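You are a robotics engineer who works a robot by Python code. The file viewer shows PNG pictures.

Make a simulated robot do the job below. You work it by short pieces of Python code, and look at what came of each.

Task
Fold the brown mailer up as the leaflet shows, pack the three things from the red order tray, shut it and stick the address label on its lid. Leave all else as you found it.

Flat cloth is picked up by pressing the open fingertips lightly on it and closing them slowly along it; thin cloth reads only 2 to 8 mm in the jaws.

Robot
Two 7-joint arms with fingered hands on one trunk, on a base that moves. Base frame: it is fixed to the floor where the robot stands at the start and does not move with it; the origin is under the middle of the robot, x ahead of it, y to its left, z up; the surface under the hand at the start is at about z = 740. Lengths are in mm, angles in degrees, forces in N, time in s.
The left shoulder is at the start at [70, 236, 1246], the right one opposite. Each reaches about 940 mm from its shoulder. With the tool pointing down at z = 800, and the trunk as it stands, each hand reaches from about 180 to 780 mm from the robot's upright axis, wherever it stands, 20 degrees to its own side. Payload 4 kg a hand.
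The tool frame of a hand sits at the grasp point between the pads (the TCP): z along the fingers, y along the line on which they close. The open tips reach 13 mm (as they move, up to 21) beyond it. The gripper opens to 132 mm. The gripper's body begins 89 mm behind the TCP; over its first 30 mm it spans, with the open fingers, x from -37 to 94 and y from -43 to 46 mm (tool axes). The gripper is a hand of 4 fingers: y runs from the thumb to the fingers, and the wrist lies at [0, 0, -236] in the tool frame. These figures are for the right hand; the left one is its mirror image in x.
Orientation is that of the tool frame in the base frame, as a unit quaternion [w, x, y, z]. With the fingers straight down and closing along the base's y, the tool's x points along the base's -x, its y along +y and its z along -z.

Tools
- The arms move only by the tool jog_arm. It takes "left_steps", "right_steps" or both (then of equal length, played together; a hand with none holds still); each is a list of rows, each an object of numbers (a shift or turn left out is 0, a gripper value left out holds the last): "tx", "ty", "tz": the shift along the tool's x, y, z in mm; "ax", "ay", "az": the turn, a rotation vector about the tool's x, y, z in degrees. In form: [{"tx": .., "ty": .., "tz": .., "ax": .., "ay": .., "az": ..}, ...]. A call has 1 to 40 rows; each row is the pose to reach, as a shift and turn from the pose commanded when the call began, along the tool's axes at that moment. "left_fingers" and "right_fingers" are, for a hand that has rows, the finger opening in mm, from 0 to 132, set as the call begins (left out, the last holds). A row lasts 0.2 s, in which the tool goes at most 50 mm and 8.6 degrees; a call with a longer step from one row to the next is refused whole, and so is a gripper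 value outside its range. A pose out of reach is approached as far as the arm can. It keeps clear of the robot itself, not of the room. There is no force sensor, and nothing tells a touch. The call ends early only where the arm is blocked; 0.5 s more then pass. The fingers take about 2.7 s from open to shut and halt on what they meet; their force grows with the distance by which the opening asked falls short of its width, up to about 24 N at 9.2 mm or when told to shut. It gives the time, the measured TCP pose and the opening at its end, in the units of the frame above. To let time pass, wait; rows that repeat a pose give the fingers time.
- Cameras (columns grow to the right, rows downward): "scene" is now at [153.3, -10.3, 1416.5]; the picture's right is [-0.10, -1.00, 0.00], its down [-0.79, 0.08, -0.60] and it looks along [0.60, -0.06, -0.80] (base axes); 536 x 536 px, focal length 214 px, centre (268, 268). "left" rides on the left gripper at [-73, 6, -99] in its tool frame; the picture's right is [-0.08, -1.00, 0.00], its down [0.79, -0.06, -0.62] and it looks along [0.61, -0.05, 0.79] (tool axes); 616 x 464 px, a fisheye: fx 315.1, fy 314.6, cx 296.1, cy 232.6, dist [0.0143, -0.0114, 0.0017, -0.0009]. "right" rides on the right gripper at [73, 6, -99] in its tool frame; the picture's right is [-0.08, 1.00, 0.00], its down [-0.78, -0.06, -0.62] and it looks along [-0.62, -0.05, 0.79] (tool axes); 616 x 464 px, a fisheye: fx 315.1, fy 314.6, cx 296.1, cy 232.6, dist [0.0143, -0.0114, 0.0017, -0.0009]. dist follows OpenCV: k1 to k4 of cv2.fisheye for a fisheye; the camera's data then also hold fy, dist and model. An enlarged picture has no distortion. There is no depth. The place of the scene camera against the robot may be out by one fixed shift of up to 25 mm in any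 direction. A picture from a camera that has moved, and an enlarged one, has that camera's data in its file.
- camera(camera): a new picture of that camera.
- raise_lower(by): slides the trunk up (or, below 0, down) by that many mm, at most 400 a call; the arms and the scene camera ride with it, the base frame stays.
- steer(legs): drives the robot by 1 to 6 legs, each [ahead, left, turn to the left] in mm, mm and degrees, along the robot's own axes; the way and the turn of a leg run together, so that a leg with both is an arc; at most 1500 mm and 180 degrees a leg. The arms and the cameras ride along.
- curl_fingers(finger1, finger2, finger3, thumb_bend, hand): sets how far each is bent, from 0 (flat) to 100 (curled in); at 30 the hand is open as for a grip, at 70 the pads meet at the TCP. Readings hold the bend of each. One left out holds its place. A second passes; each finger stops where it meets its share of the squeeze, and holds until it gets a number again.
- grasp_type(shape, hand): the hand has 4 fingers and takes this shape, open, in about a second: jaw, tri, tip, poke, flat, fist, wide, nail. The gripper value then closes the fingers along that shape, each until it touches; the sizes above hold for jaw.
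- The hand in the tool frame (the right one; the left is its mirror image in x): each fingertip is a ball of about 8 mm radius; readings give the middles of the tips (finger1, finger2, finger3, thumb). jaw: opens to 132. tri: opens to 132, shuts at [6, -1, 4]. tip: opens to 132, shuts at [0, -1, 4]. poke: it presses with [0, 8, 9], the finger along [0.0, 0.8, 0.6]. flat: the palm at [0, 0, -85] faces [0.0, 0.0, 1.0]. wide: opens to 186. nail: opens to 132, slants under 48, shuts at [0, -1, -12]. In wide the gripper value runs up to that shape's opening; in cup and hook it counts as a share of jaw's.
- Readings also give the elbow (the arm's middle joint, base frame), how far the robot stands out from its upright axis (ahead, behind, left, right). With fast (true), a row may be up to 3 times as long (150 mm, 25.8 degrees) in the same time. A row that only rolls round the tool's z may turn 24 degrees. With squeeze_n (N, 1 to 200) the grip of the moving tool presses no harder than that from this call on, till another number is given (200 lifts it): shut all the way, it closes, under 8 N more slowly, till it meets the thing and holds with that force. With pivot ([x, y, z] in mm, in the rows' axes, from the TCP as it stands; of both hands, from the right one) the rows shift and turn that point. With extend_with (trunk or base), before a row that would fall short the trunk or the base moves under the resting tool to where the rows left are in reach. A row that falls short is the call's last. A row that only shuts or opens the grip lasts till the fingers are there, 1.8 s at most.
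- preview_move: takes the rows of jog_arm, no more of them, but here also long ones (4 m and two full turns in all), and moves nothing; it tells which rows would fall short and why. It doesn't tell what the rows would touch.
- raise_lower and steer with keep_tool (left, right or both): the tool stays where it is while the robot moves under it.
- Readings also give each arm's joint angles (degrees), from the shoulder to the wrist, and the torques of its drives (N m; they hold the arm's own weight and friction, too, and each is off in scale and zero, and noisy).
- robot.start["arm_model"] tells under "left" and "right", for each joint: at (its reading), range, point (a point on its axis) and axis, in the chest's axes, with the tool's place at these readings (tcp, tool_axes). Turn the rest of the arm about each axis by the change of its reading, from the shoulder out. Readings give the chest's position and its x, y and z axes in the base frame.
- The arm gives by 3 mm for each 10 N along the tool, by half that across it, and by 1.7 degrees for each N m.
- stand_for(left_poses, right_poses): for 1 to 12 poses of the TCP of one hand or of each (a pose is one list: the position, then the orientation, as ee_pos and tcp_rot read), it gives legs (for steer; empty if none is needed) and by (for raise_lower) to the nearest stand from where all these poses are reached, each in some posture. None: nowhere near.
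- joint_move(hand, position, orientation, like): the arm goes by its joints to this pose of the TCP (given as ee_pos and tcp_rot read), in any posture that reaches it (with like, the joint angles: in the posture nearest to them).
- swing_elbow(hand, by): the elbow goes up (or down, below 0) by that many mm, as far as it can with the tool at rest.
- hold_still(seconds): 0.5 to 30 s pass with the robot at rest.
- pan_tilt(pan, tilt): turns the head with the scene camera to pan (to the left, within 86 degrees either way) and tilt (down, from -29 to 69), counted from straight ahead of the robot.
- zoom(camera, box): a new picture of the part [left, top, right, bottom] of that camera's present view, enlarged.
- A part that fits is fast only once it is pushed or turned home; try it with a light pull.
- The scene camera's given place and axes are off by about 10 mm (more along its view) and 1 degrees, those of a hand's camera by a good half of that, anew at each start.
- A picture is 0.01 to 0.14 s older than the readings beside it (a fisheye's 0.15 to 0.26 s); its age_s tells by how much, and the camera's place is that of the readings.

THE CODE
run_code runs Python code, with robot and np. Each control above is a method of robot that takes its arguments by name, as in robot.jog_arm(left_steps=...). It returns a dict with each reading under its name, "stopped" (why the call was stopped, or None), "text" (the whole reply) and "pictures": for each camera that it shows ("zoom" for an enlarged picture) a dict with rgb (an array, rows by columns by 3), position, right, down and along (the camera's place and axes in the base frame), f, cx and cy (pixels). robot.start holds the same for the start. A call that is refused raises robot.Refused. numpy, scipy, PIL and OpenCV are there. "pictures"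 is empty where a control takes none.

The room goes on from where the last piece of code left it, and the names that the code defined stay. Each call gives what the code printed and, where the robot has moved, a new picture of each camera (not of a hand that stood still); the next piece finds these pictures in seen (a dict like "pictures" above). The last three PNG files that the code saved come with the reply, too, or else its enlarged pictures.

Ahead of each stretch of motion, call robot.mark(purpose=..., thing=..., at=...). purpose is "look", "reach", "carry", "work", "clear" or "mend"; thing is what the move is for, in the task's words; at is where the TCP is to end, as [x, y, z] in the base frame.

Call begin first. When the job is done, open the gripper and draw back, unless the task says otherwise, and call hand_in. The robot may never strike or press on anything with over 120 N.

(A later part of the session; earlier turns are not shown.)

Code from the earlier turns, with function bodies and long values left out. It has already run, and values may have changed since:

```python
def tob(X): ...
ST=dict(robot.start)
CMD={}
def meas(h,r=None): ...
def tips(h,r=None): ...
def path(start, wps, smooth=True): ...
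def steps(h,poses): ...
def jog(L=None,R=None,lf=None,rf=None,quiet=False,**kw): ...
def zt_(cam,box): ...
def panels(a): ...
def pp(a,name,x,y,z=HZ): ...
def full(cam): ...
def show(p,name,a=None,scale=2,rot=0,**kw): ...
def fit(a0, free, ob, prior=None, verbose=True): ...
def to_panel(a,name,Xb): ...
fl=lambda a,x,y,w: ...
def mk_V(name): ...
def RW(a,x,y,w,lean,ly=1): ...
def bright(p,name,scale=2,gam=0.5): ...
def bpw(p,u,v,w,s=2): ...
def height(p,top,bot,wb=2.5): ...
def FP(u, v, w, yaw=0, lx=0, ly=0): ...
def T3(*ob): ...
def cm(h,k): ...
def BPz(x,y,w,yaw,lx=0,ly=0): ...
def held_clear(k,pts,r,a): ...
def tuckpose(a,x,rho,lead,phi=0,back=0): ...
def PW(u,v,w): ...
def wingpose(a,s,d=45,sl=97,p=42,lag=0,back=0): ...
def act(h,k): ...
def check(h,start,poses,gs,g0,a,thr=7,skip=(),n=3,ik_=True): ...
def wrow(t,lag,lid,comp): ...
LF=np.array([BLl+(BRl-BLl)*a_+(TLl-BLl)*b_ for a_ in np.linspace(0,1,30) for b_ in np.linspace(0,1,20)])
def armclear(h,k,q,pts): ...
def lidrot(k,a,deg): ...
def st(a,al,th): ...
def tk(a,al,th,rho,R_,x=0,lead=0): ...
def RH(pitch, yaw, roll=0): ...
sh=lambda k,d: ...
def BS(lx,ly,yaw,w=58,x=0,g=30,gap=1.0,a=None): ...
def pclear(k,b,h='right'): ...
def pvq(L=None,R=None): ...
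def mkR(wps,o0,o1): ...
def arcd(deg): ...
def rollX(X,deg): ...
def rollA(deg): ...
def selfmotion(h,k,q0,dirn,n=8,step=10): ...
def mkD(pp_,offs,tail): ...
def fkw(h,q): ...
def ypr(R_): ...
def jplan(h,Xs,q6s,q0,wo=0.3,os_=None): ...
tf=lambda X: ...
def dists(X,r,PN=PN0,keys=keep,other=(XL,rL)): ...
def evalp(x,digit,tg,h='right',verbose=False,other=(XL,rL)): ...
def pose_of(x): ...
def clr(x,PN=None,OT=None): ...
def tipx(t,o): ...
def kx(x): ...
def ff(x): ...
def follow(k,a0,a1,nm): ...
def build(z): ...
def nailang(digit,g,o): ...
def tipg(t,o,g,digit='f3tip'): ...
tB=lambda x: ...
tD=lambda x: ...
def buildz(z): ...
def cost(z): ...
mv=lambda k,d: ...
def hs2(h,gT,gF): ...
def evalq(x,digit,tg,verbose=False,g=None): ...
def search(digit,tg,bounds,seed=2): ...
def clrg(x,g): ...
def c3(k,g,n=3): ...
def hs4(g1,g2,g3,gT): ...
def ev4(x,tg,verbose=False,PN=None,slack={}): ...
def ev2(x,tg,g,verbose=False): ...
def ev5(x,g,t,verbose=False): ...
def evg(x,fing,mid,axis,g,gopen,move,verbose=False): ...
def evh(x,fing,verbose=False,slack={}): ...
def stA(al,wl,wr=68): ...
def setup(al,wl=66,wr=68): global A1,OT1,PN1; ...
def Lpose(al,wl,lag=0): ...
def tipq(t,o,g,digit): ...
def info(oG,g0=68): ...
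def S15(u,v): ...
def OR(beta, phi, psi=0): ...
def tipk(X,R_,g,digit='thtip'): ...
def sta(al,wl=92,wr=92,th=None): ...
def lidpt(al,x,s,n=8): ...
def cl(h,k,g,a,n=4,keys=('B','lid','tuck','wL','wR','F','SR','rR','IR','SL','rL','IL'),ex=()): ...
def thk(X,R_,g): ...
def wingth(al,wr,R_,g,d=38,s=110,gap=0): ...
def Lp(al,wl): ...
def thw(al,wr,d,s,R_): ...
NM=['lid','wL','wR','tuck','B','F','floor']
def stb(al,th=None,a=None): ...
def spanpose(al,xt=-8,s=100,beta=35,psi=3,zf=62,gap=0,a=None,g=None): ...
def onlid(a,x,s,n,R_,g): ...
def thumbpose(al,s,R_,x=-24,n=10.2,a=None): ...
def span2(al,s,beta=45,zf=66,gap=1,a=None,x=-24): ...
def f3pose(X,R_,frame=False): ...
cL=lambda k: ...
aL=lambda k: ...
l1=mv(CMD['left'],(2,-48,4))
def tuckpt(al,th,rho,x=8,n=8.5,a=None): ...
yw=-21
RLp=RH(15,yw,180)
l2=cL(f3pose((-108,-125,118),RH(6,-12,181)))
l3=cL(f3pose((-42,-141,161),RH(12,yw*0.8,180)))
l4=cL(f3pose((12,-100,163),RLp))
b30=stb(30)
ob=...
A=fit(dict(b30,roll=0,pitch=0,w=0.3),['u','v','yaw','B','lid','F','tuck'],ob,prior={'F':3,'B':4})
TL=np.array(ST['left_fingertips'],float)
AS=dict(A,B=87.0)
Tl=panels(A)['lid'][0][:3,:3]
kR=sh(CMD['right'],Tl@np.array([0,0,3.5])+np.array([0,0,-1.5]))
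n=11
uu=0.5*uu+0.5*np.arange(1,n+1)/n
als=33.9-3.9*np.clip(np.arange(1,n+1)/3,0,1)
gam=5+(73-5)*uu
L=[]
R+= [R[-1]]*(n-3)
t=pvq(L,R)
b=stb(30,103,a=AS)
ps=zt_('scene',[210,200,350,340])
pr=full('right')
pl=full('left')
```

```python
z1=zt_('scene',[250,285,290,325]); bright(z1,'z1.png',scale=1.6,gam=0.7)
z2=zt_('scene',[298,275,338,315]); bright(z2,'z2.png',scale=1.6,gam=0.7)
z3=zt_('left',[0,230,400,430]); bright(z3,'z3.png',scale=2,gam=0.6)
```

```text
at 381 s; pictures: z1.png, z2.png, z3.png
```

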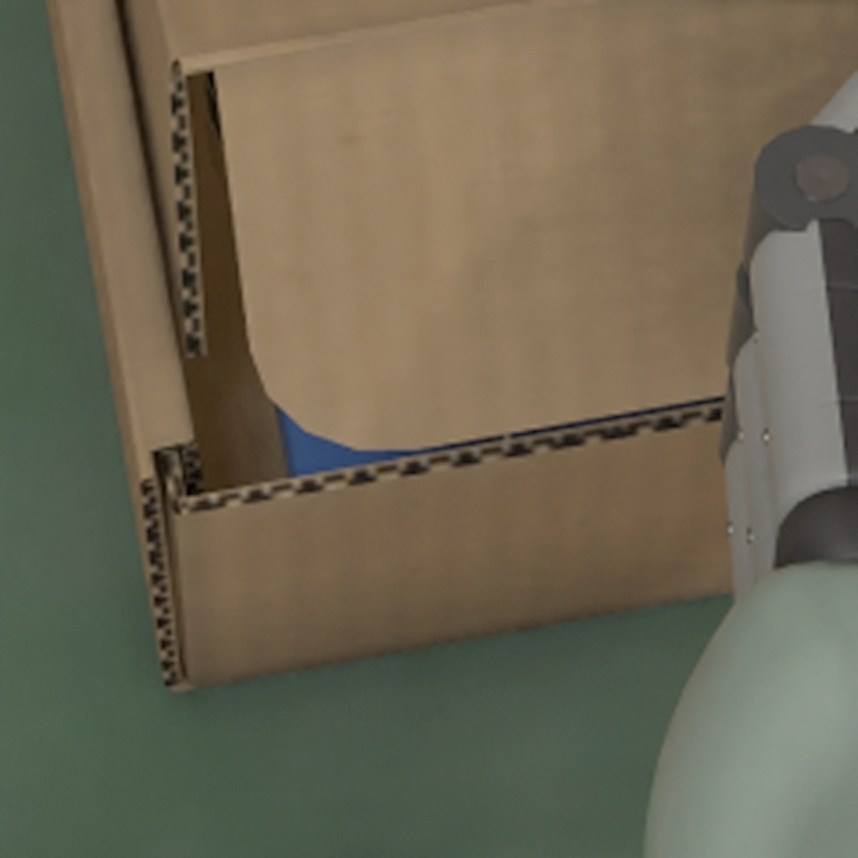

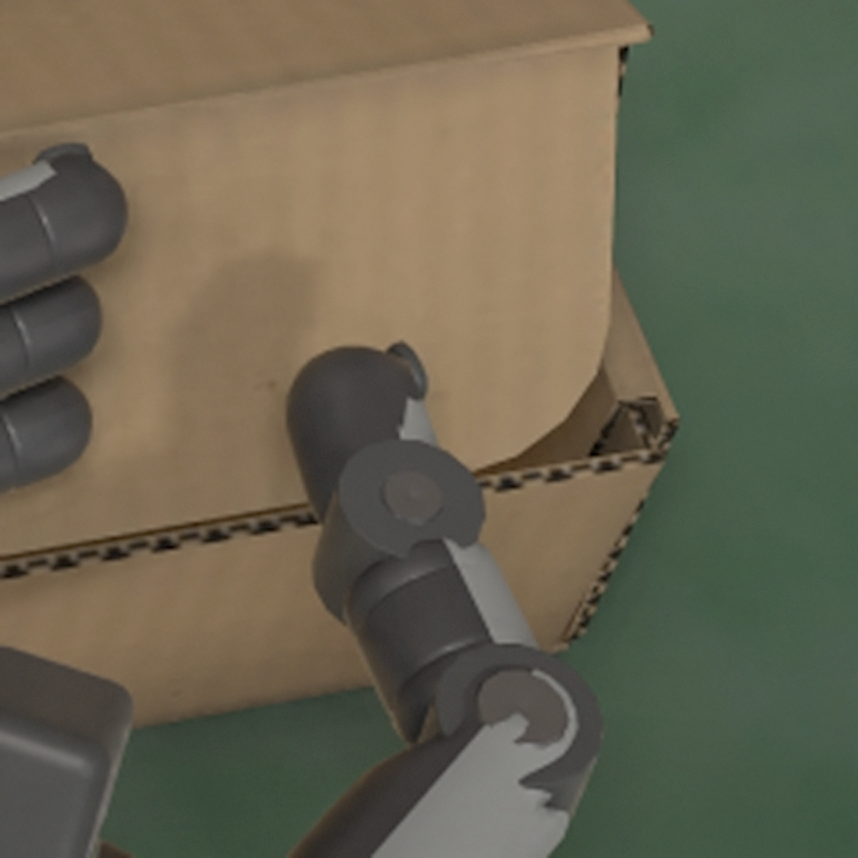

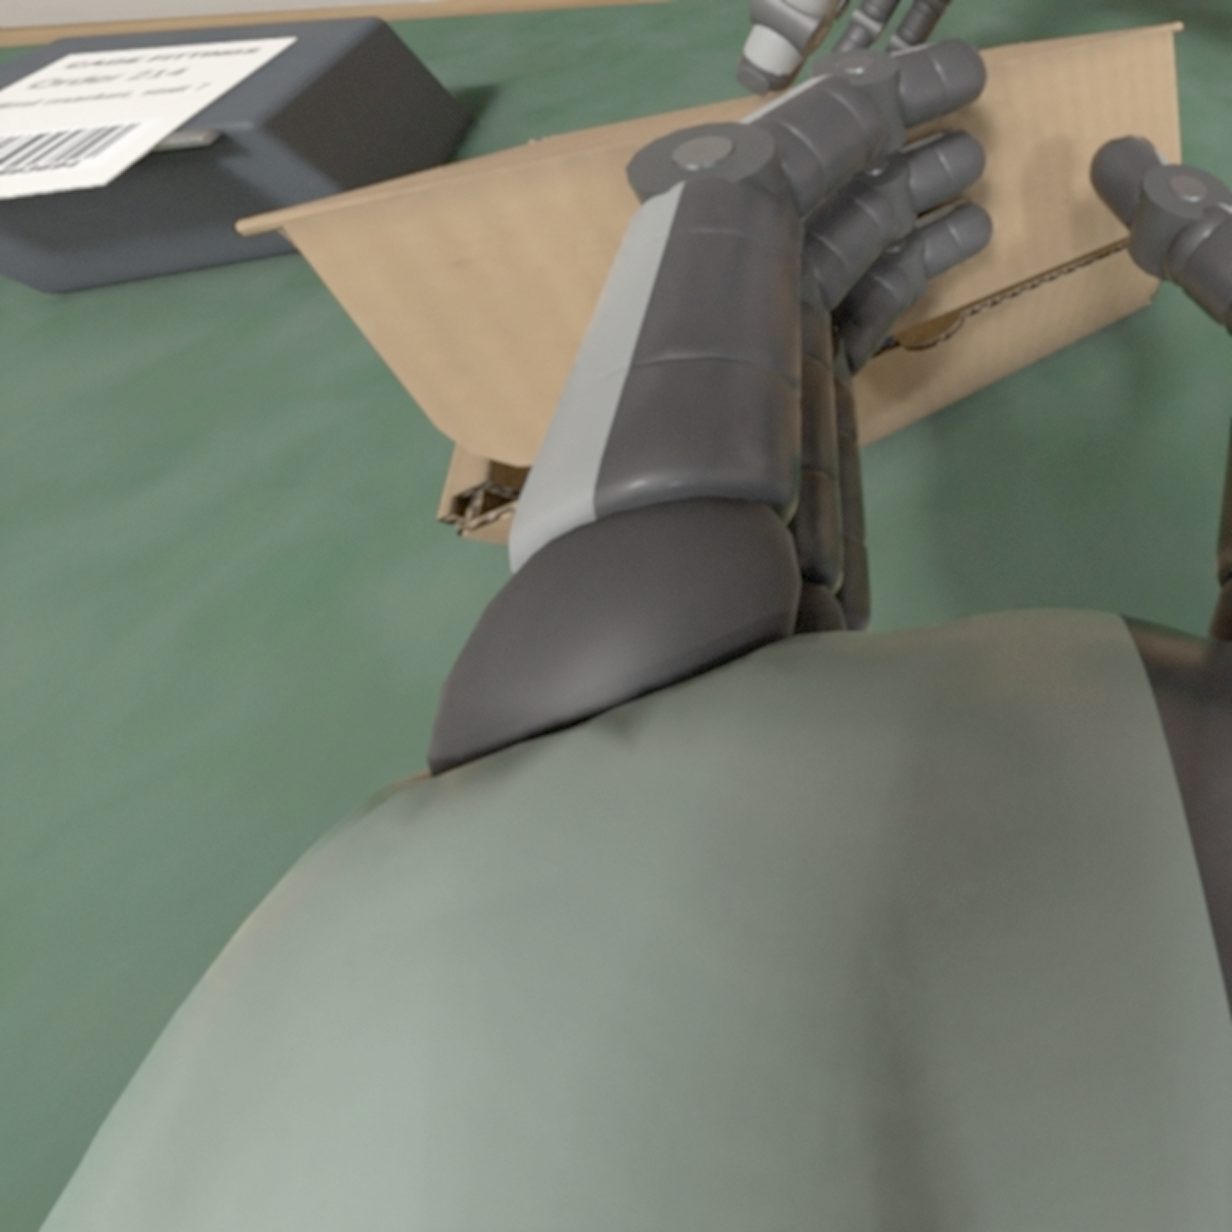

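```python
ob=[(z1,1.6,'F',-114.5,-150.5,180,505),(z1,1.6,'floor',-114.5,-76,185,687),(z1,1.6,'lid',-107,300,180,67),(z1,1.6,'wL',-172.5,271,196,355),(z1,1.6,'tuck',-102,350,252,360,0),(z1,1.6,'tuck',-82,370,360,450,0),
    (z2,1.6,'F',114.5,-150.5,662,455),(z2,1.6,'floor',114.5,-76,562,646),(z2,1.6,'lid',107,300,645,33),(z2,1.6,'tuck',102,350,606,355,0),(z2,1.6,'tuck',82,370,505,462,0),
    (ps,2,'B',114.5,151,795,448),(ps,2,'B',-114.5,151,316,522),
    (z3,2,'lid',-107,300,243,228),(z3,2,'lid',107,300,1178,27),(z3,2,'F',-114.5,-150.5,461,528),(z3,2,'floor',114.5,-76,1150,300),(z3,2,'tuck',-102,350,432,422,0),(z3,2,'tuck',-82,370,495,463,0),(z3,2,'F',10,-150.5,966,311),
    (pr,1.5,'lid',-107,300,72,232),(pr,1.5,'B',-114.5,151,383,37),(pr,1.5,'floor',-114.5,76,463,103)]
A1=fit(dict(b,roll=0,pitch=0,w=0.3),['u','v','yaw','B','lid','F','tuck'],ob,prior={'F':3,'B':4})
A3=fit(A1,['u','v','w','roll','pitch','yaw','B','lid','F','tuck'],ob,prior={'F':3,'B':4})
for a in (A1,A3):
    print('alpha',round(180-a['B']-a['lid'],1),'tip in F frame',to_panel(a,'F',pp(a,'tuck',0,370,0)).round(1),'thumb',to_panel(a,'lid',tob(tips('right')))[3].round(1),'f3',to_panel(a,'B',tob(tips('right')))[2].round(1),'left f3',to_panel(a,'tuck',tob(tips('left')))[2].round(1))
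    print(fl(a,0,-76,0).round(1),fl(a,0,76,0).round(1))
```

```text
{'u': 54.6, 'v': 184.7, 'yaw': 8.4, 'B': 88.1, 'lid': 62.6, 'F': 85.8, 'tuck': 89.8} res [0.3, 1.4, 1.3, 0.6, 1.1, 6.9, 1.2, 3.2, 1.0, 1.8, 5.4, 2.1, 0.5, 2.8, 1.1, 0.5, 4.6, 5.5, 35.9, 3.1, 0.8, 1.5, 2.5]
{'u': 55.2, 'v': 184.1, 'w': 1.8, 'roll': -0.2, 'pitch': -0.5, 'yaw': 8.4, 'B': 88.1, 'lid': 63.4, 'F': 85.4, 'tuck': 89.8} res [0.2, 1.9, 1.2, 0.6, 1.2, 7.0, 0.3, 1.9, 0.9, 1.9, 5.2, 1.7, 0.9, 2.6, 1.8, 1.6, 3.1, 5.7, 36.2, 2.4, 0.9, 1.4, 2.8]
alpha 29.3 tip in F frame [  -0.  -164.3   -3.3] thumb [-21.1 228.1  -7.6] f3 [ 32.8 139.4  -6.8] left f3 [ 15.8 342.8  -4.9]
[ 65.7 109.5   0.3] [ 43.5 259.9   0.3]
alpha 28.5 tip in F frame [  -0. -162.   -3.] thumb [-21.1 227.7  -7.4] f3 [ 32.5 138.5  -7. ] left f3 [ 15.6 342.7  -4.7]
[ 66.3 108.9   2.5] [ 44.1 259.3   1.1]
at 381 s; pictures: none, as the robot has not moved
```

```python
A=dict(A1); AF=dict(A); Tb=panels(A)['floor'][0][:3,:3]
al=180-A['B']-A['lid']; X0=tuckpt(al,A['tuck'],42.8,x=15.8,n=4.9)
L=[]
for i,f in enumerate((0.2,0.5,0.8,1)):
    X1=tuckpt(al,A['tuck']+15*f,42.8-2*f,x=15.8,n=4.9); L.append(sh(CMD['left'],X1-X0))
print(tf(X1),tf(X0))
robot.mark(purpose='work',thing='tuck flap: fold it in behind the front wall',at=L[-1][0].tolist())
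r=jog(L,None)
b=stb(al,102)
ps=zt_('scene',[210,200,350,340]); show(ps,'s.png',b,scale=2,names=NM)
z1=zt_('scene',[250,285,290,325]); bright(z1,'z1.png',scale=1.6,gam=0.7)
z2=zt_('scene',[298,275,338,315]); bright(z2,'z2.png',scale=1.6,gam=0.7)
pl=full('left'); pr=full('right')
```

```text
[ 15.8 -67.9 111.5] [ 15.8 -78.1 115.3]
left tcp [ 96.7 110.1 135.2] err [-2.2 -0.3 -1.8] rot err [-0.  -0.1  0.2] open 26.4 q [9, 9, -79, 100, 54, -16, 94] 
    tips [[79.1, 123.6, 157.3], [79.6, 122.2, 135.3], [77.9, 120.0, 111.5], [118.8, 105.1, 135.2]] bend [62.0, 62.0, 62.0, 62.0]
at 382 s; pictures: scene, left, s.png, z1.png, z2.png
```

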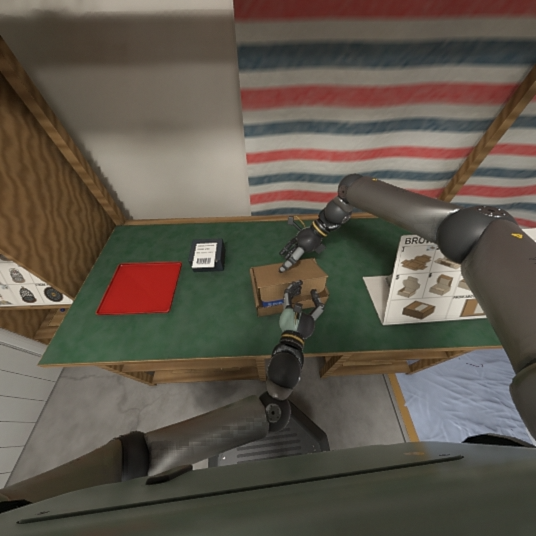

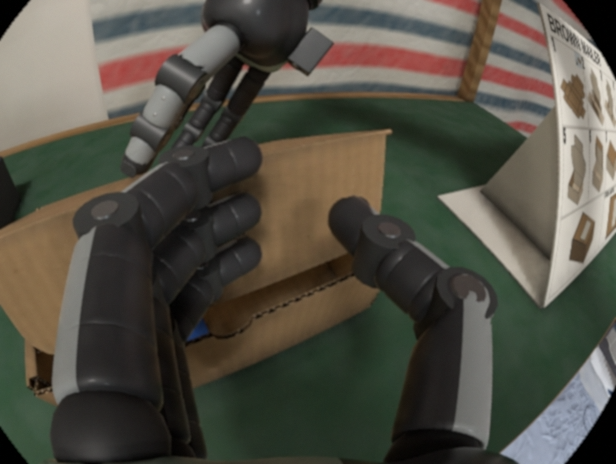

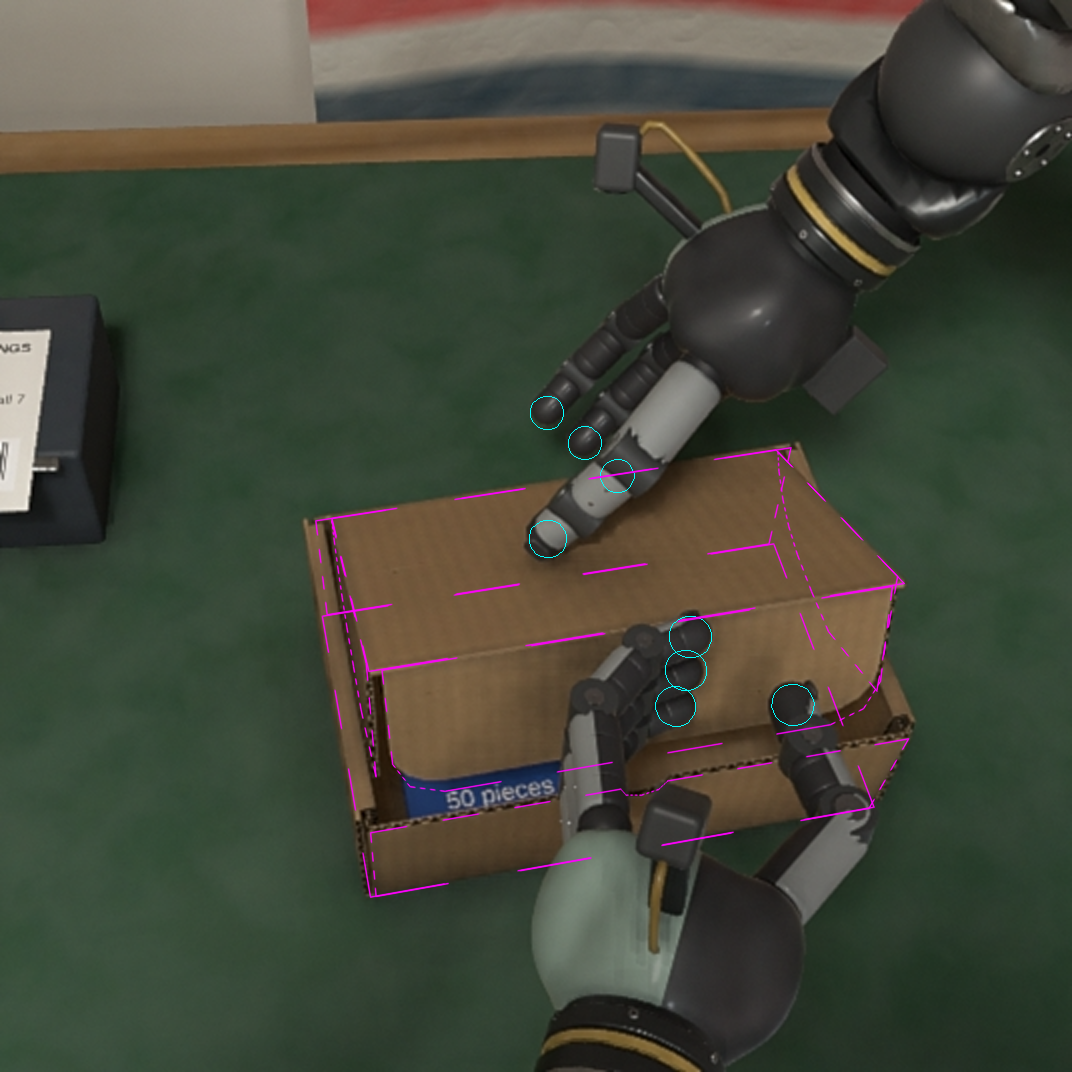

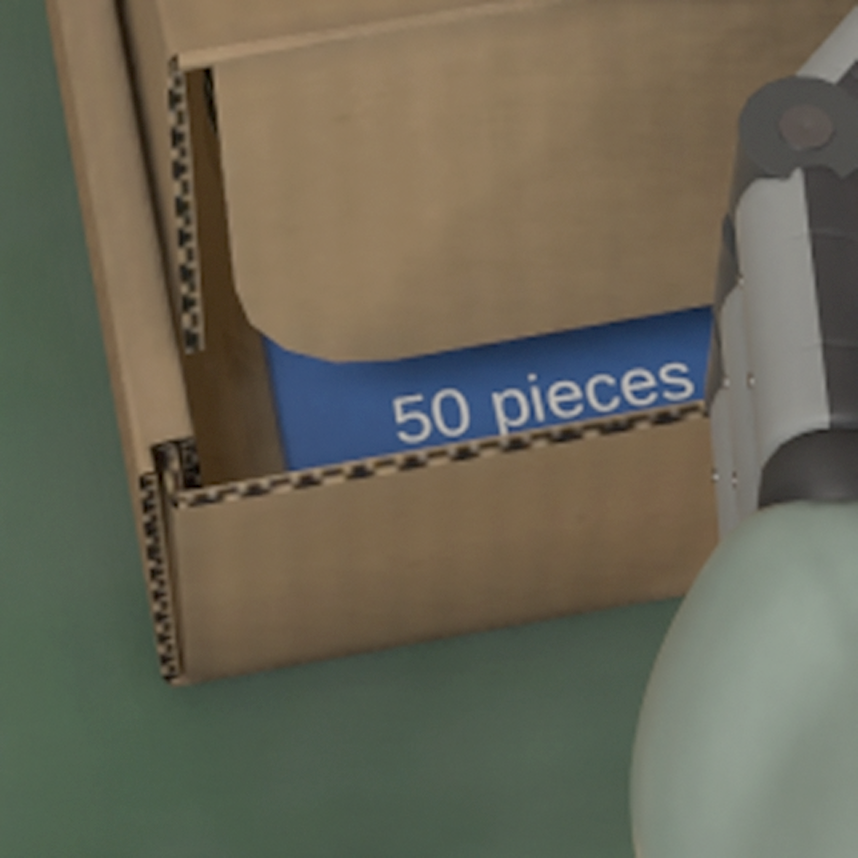

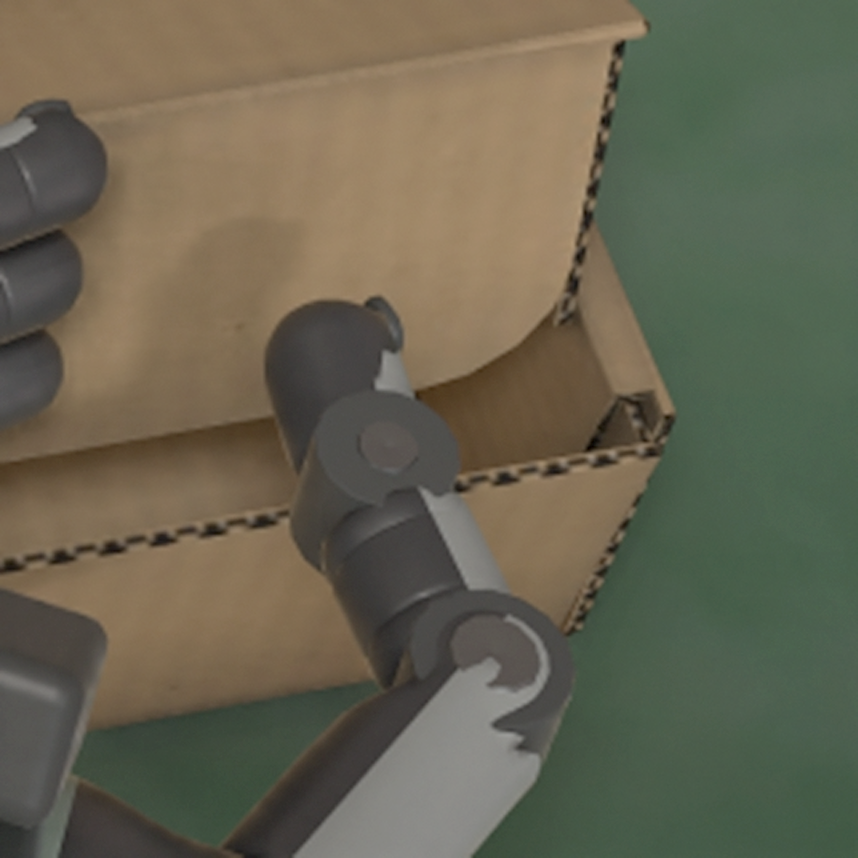

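```python
A=dict(stb(al,106),v=A['v']+0.8); AF=dict(A)
xt=to_panel(A,'tuck',tob(tips('left')))[2]; print(xt.round(1))
X0=tuckpt(al,106,xt[1]-300,x=xt[0],n=-xt[2]); n=6; uu=(1-np.cos(np.pi*np.arange(1,n+1)/n))/2
als=al+(21-al)*uu; ths=106-5*uu**2
L=[sh(CMD['left'],tuckpt(a_,t_,xt[1]-300,x=xt[0],n=-xt[2])-X0) for a_,t_ in zip(als,ths)]
R=[lidrot(CMD['right'],A,al-a_) for a_ in als]
offL=(meas('left')[0]-CMD['left'][0]); offR=(meas('right')[0]-CMD['right'][0])
b=stb(21,101); print(tf(tob(aL(L[-1])[0]+L[-1][1]@TL[2])),cl('left',aL(L[-1]),27,b,4),to_panel(b,'lid',tob(R[-1][0]+offR+R[-1][1]@np.array(ST['right_fingertips'][3]))).round(1),to_panel(A,'lid',tob(tips('right')))[3].round(1))
t=pvq(L,R); print(t); assert 'every row' in t
robot.mark(purpose='work',thing='lid: lead the tuck flap in behind the front wall',at=L[-1][0].tolist())
r=jog(L,R)
ps=zt_('scene',[210,200,350,340]); show(ps,'s.png',b,scale=2,names=NM)
z1=zt_('scene',[250,280,335,325]); bright(z1,'z1.png',scale=2,gam=0.7)
```

```text
[ 13.4 341.   -6. ]
[ 13.7 -73.8  92.1] [(-2, 'tuck', 'f3tip'), (4, 'lid', 'f1tip'), (7, 'F', 'f30'), (58, 'wR', 'thtip')] [-21.  228.6  -8.4] [-20.8 228.9  -7.6]
every row is in reach
left tcp [ 96.  105.2 114.4] err [-3.9  1.6 -2.2] rot err [-0.  -0.1  0.2] open 27.1 q [8, 8, -79, 97, 54, -13, 96] 
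    tips [[78.3, 118.7, 136.5], [78.9, 117.3, 114.5], [75.3, 116.2, 90.8], [118.1, 100.1, 114.4]] bend [62.0, 62.0, 61.0, 62.0]
right tcp [ 48.2 241.4 101.1] err [-3.4 -0.5  3. ] rot err [0.4 0.  0.4] open 86.0 q [71, 37, -85, 70, -59, 24, 148] 
    tips [[40.6, 296.9, 93.9], [57.9, 287.9, 81.1], [73.4, 278.8, 67.8], [32.3, 192.4, 115.2]] bend [44.0, 44.0, 44.0, 44.0]
at 384 s; pictures: scene, right, left, s.png, z1.png
```

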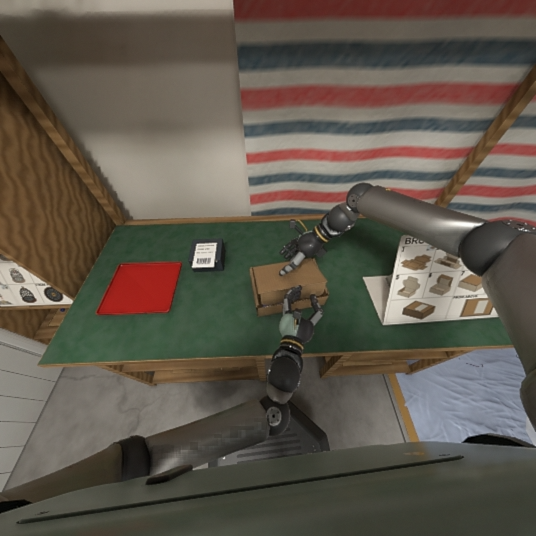

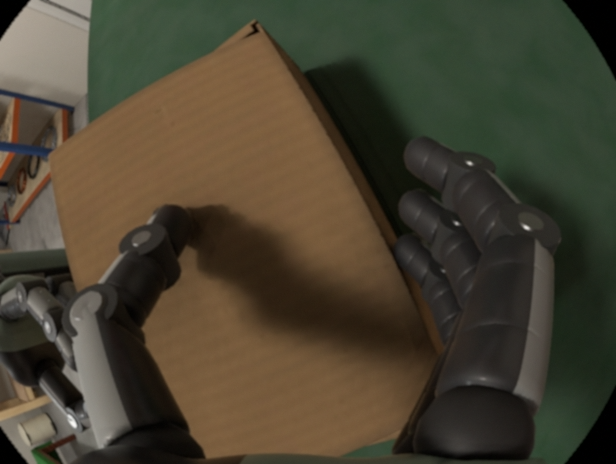

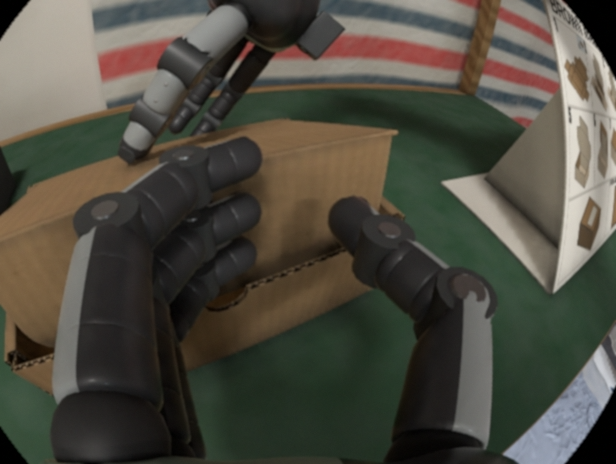

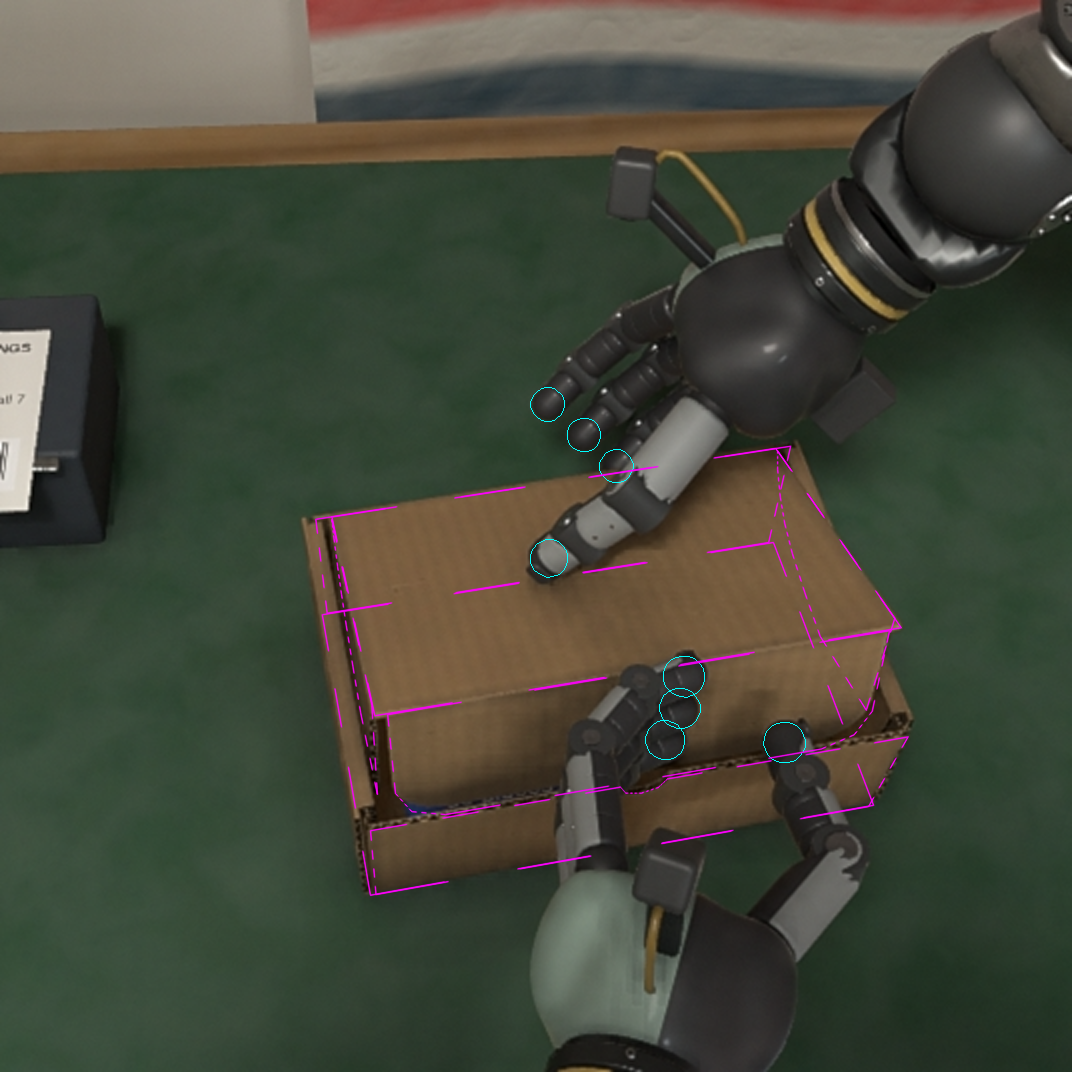

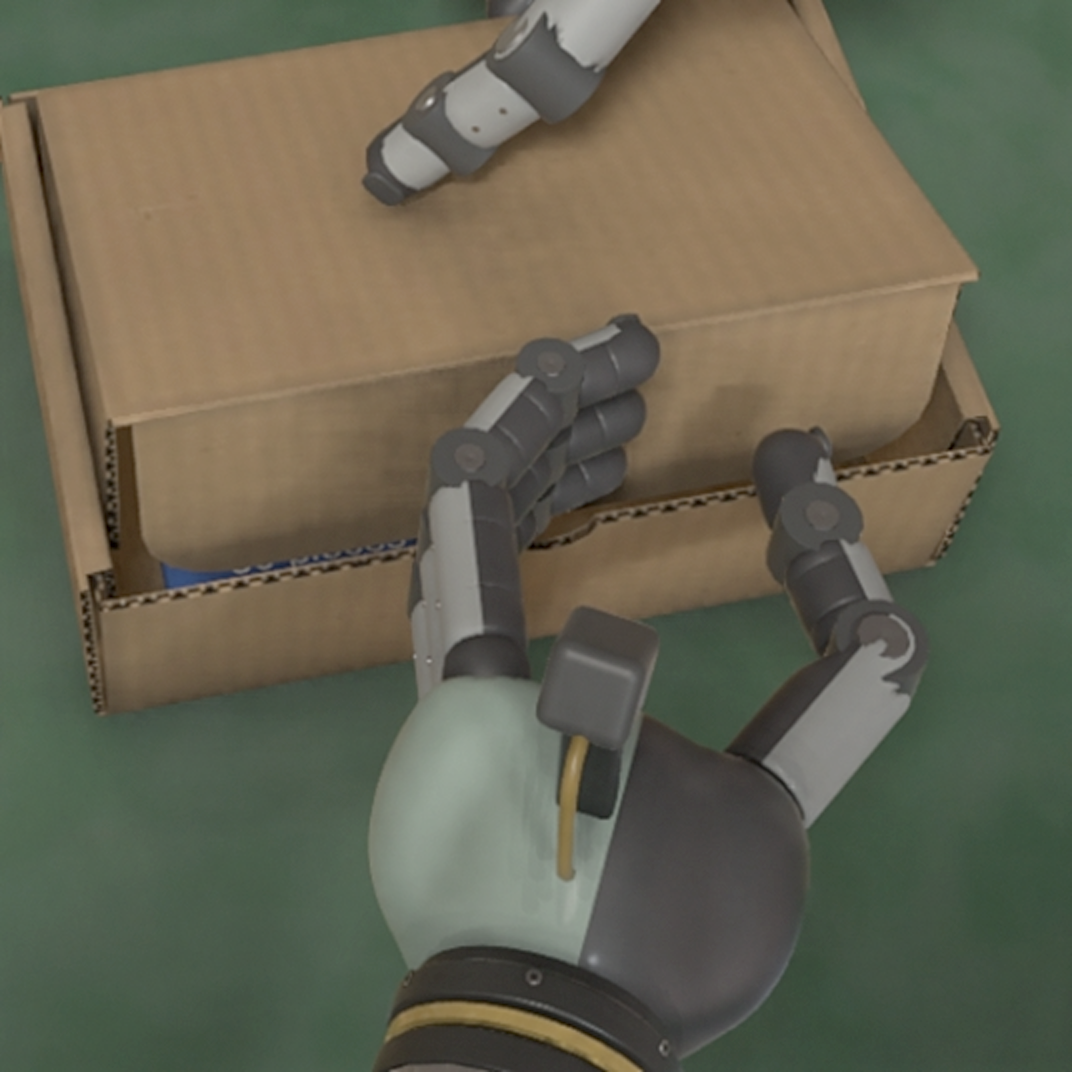

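```python
A=dict(stb(21,95)); AF=dict(A); kR0=CMD['right']
n=11; L=path(CMD['left'],[(*mv(CMD['left'],(-4,-20,3)),3),(*mv(CMD['left'],(-25,-45,8)),3)])
uu=np.clip((np.arange(1,n+1)-2)/(n-2),0,1); uu=(1-np.cos(np.pi*uu))/2
R=[lidrot(kR0,A,21*x) for x in uu]
offR=(meas('right')[0]-CMD['right'][0]); q,c1,c2,_,_=armclear('right',R[-1],ST['right_joint angles'],LF); print(np.round(q),c1,c2,cl('right',(R[-1][0]+offR,R[-1][1]),86,stb(0,85),4))
t=pvq(L,R); print(t); assert 'every row' in t and c1>30
robot.mark(purpose='work',thing='lid: press it shut',at=R[-1][0].tolist())
r=jog(L,R)
b=stb(0,85)
ps=zt_('scene',[210,200,350,340]); show(ps,'s.png',b,scale=2,names=NM)
pl=full('left'); show(pl,'l.png',scale=2); pr=full('right'); show(pr,'r.png',scale=1.5)
```

```text
[ 48.  44. -59.  86. -53.   4. 132.] 57 61 [(1, 'lid', 'thtip'), (2, 'B', 'f30'), (40, 'rR', 'sidebox'), (40, 'wR', 'f32')]
every row is in reach
left tcp [ 77.6  56.7 124.2] err [-4.2  1.4 -0.4] rot err [0.1 0.1 0.2] open 26.6 q [4, 13, -83, 104, 58, -12, 91] 
    tips [[60.0, 70.2, 146.4], [60.5, 68.9, 124.4], [57.4, 66.7, 100.6], [99.6, 51.7, 124.1]] bend [62.0, 62.0, 62.0, 62.0]
right tcp [ 49.8 233.4  90.2] err [-2.7 -2.4  1.5] rot err [ 0.2 -0.2  0.1] open 86.1 q [62, 49, -82, 90, -39, 9, 142] 
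    tips [[42.6, 287.9, 103.4], [59.1, 284.0, 87.3], [74.0, 280.1, 70.1], [34.1, 182.4, 87.0]] bend [44.0, 44.0, 44.0, 44.0]
at 387 s; pictures: scene, right, left, s.png, l.png, r.png
```

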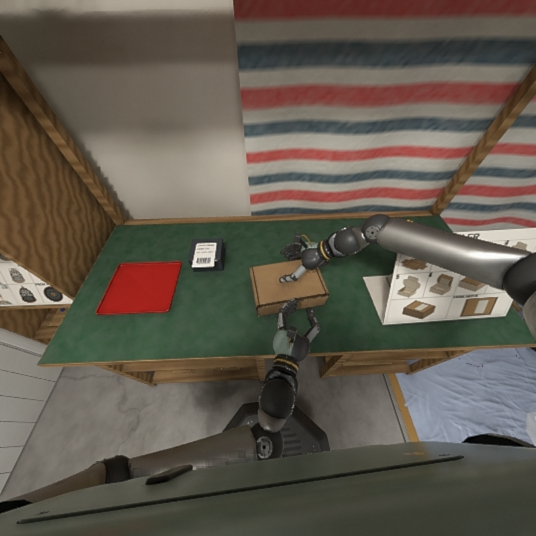

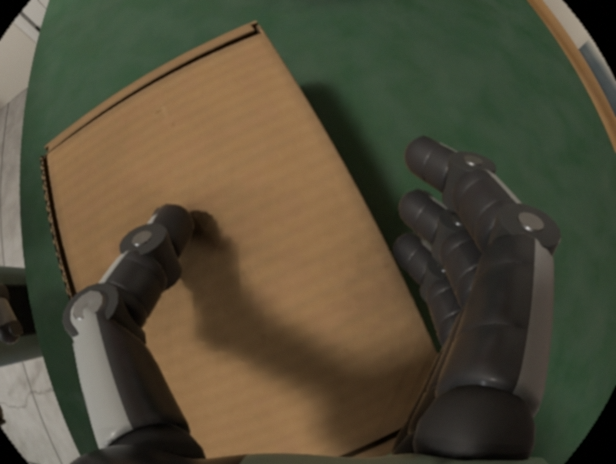

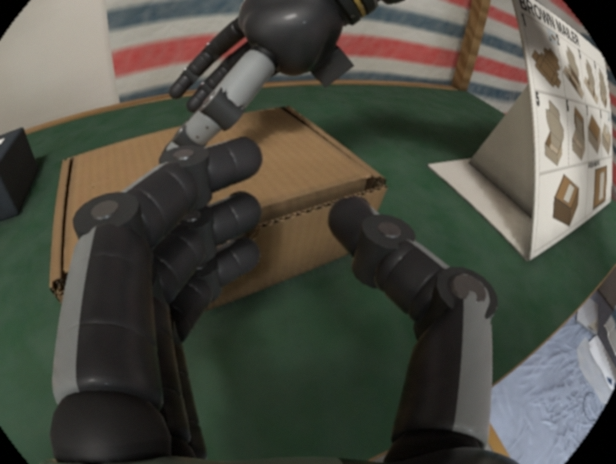

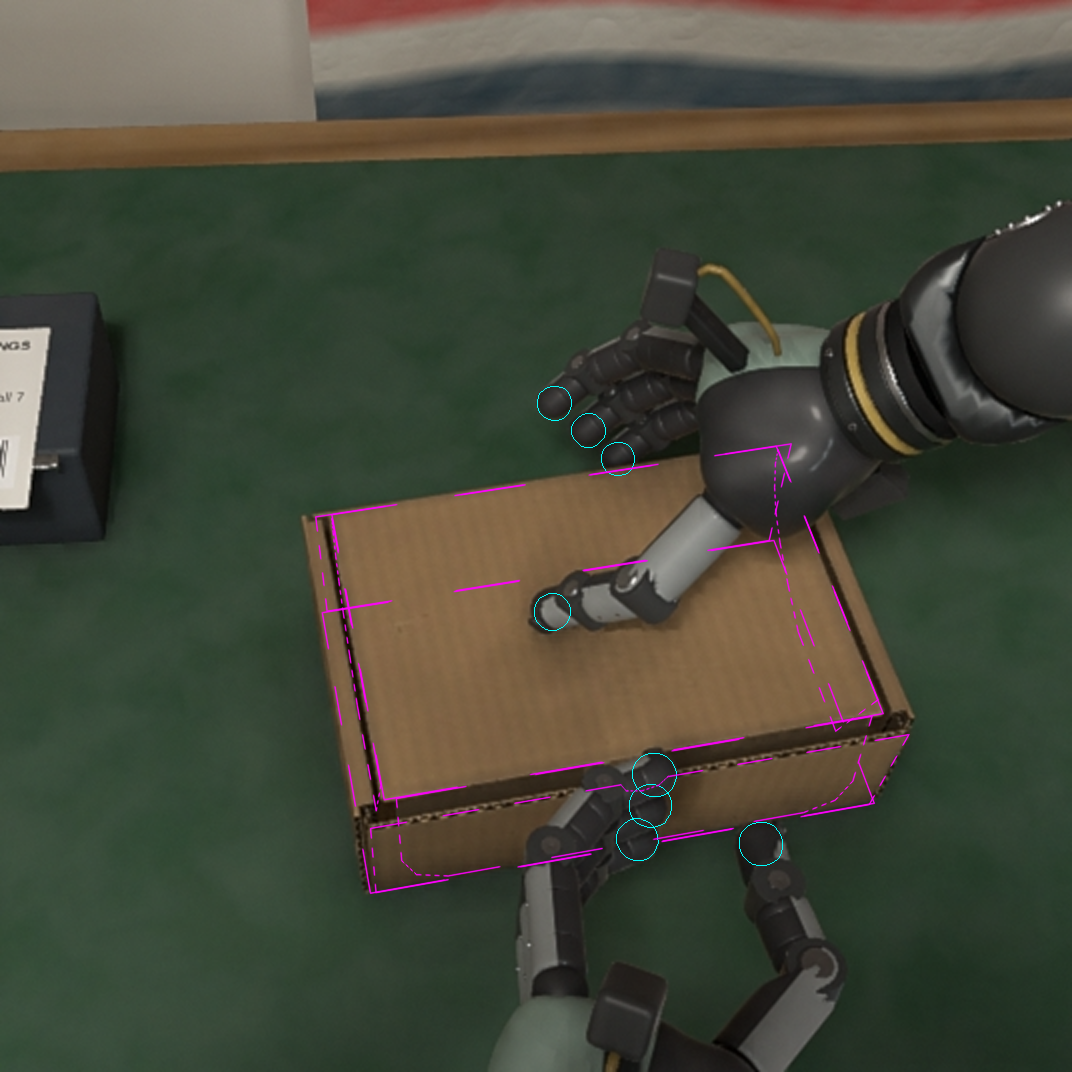

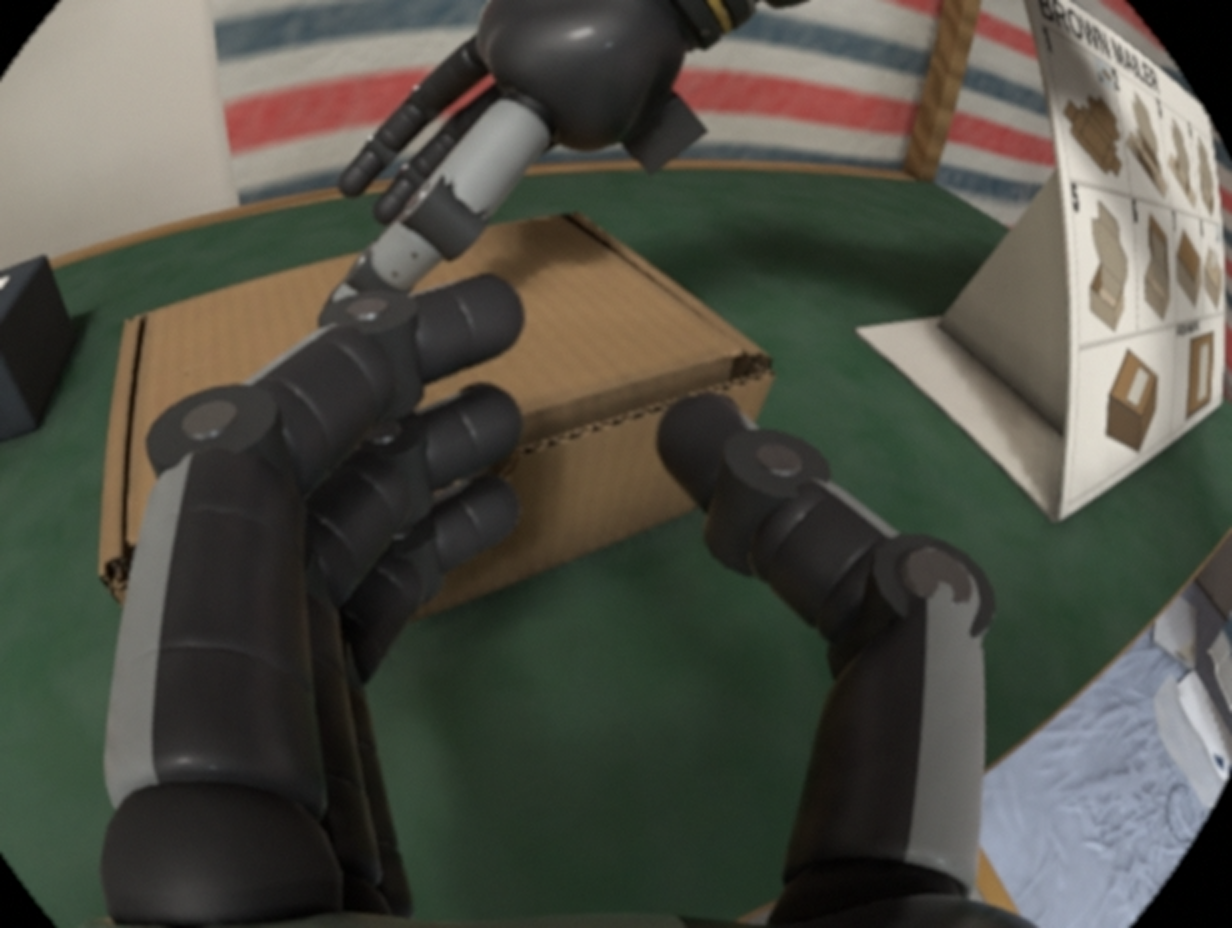

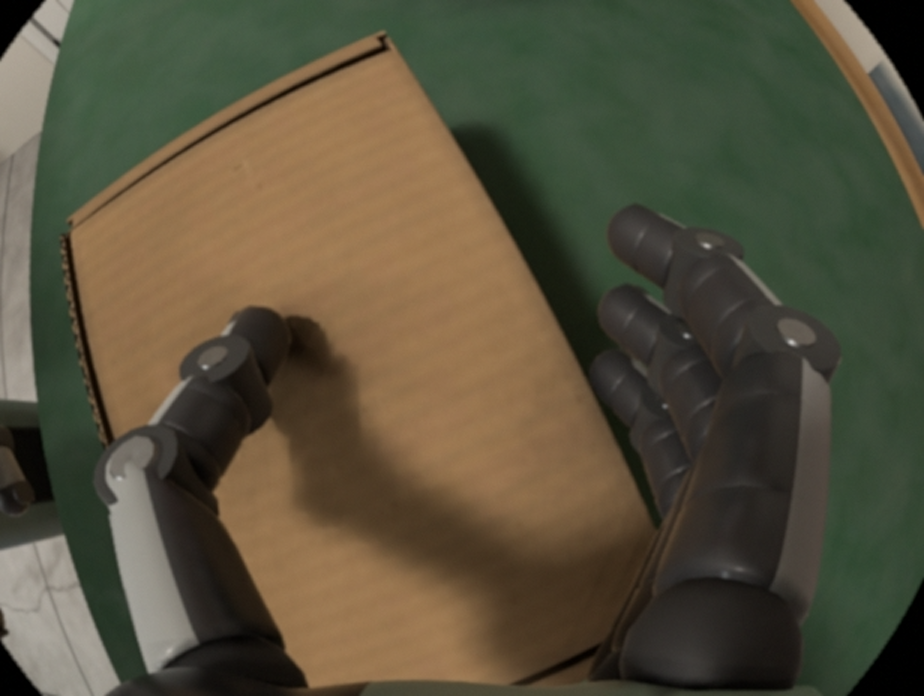

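```python
z1=zt_('left',[300,140,400,220]); bright(z1,'z1.png',scale=1.5,gam=0.7)
z2=zt_('scene',[245,255,335,325]); bright(z2,'z2.png',scale=2,gam=0.8)
print(tf(tob(tips('right'))))
```

```text
[[  3.1 103.  103.1]
 [ 18.8  96.8  87. ]
 [ 33.   90.7  69.8]
 [-20.8  -0.   86.7]]
at 387 s; pictures: z1.png, z2.png
```

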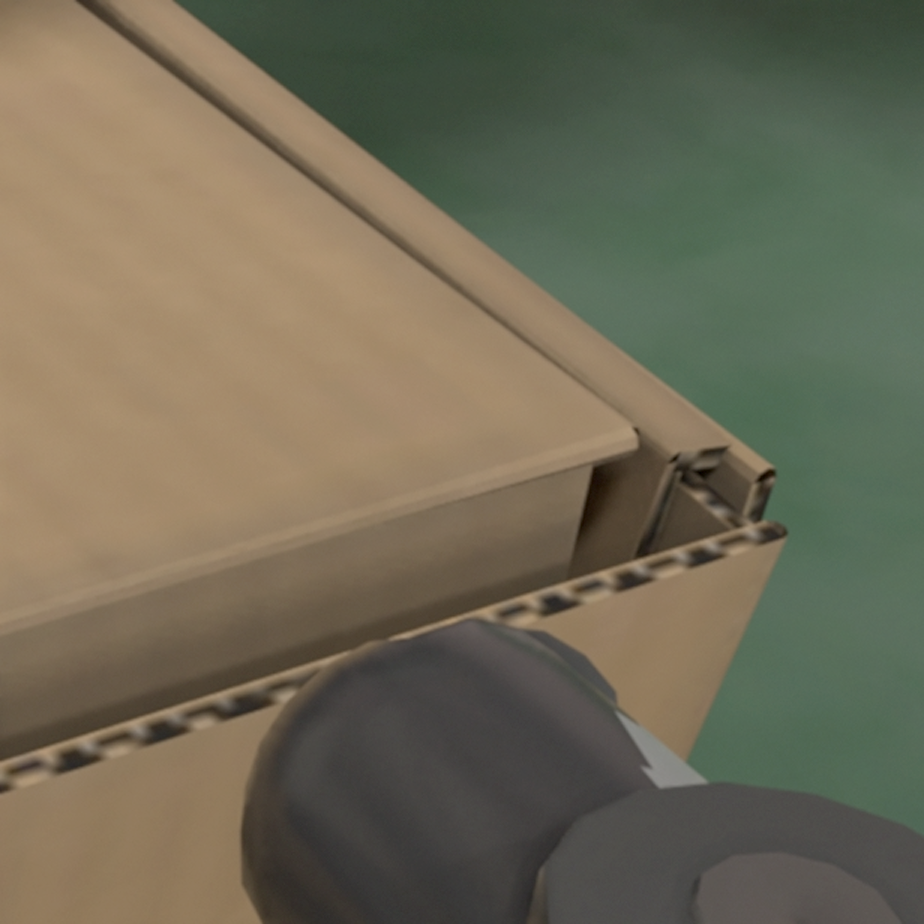

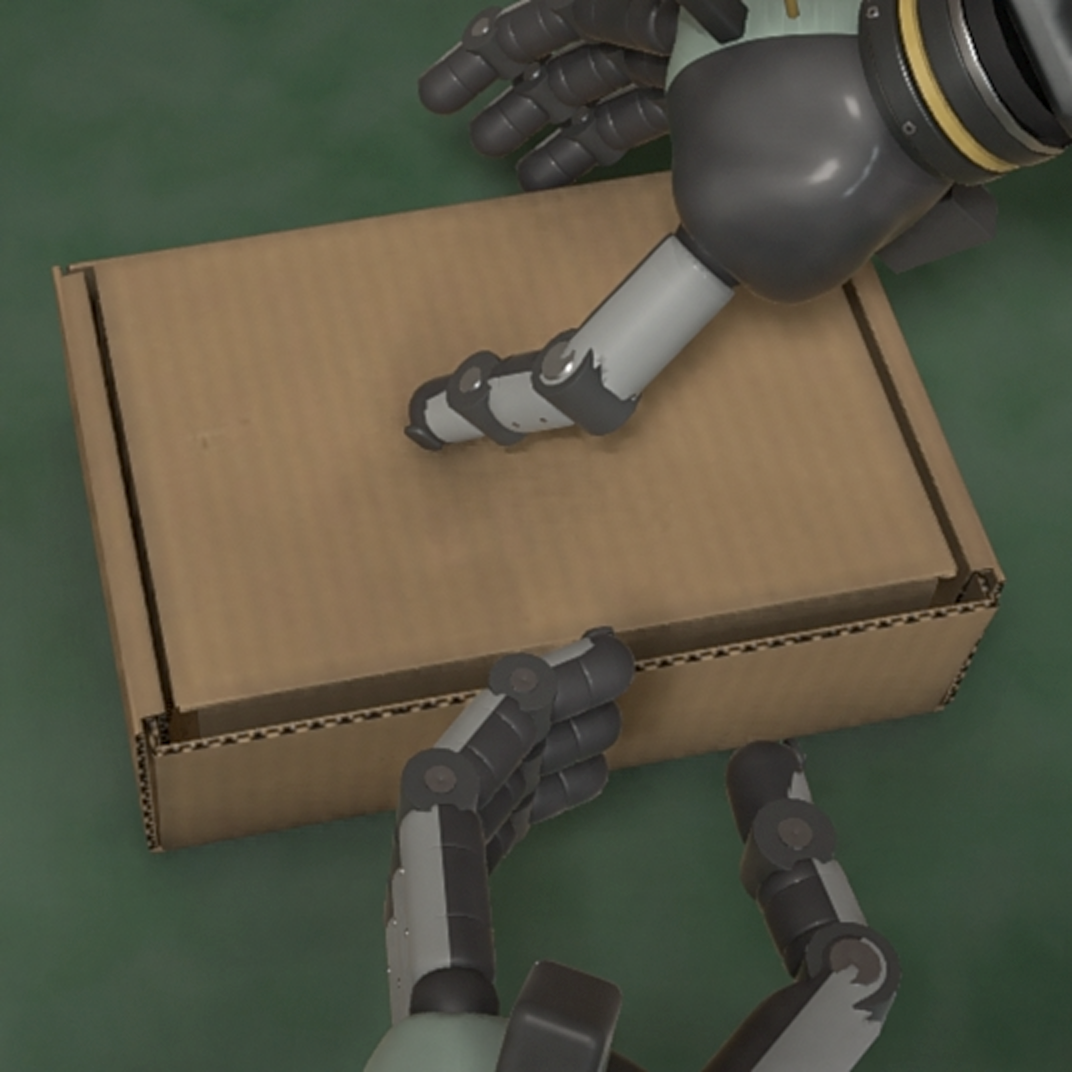

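```python
k1=lidrot(CMD['right'],A,2.2); k2=mv(CMD['right'],(4,5,14)); k3=mv(CMD['right'],(30,35,42))
robot.mark(purpose='work',thing='lid: press it home',at=k1[0].tolist())
r=jog(None,path(CMD['right'],[(*k1,2)]))
z0=zt_('left',[300,140,400,220]); bright(z0,'z0.png',scale=1.2,gam=0.7)
R=path(CMD['right'],[(*k2,4),(*k3,3)])
robot.mark(purpose='clear',thing='lid',at=k3[0].tolist())
r=jog(None,R)
z1=zt_('left',[300,140,400,220]); bright(z1,'z1.png',scale=1.2,gam=0.7)
z2=zt_('scene',[245,255,335,325]); bright(z2,'z2.png',scale=2,gam=0.8)
```

```text
right tcp [ 49.2 234.2  90.6] err [-3.3 -1.2  3. ] rot err [0.2 0.1 0.2] open 85.8 q [61, 50, -82, 91, -37, 8, 141] 
    tips [[42.1, 288.1, 105.9], [58.4, 284.9, 89.6], [73.1, 281.6, 72.0], [34.0, 183.6, 85.9]] bend [44.0, 44.0, 44.0, 44.0]
right tcp [ 75.  274.  132.5] err [-2.  -0.9  1.8] rot err [ 0.6 -0.3  0.2] open 85.9 q [67, 48, -80, 84, -45, 15, 141] 
    tips [[67.8, 328.3, 146.0], [84.3, 324.6, 130.0], [99.2, 320.7, 112.7], [59.8, 223.5, 128.2]] bend [44.0, 44.0, 44.0, 44.0]
at 389 s; pictures: scene, right, z0.png, z1.png, z2.png
```

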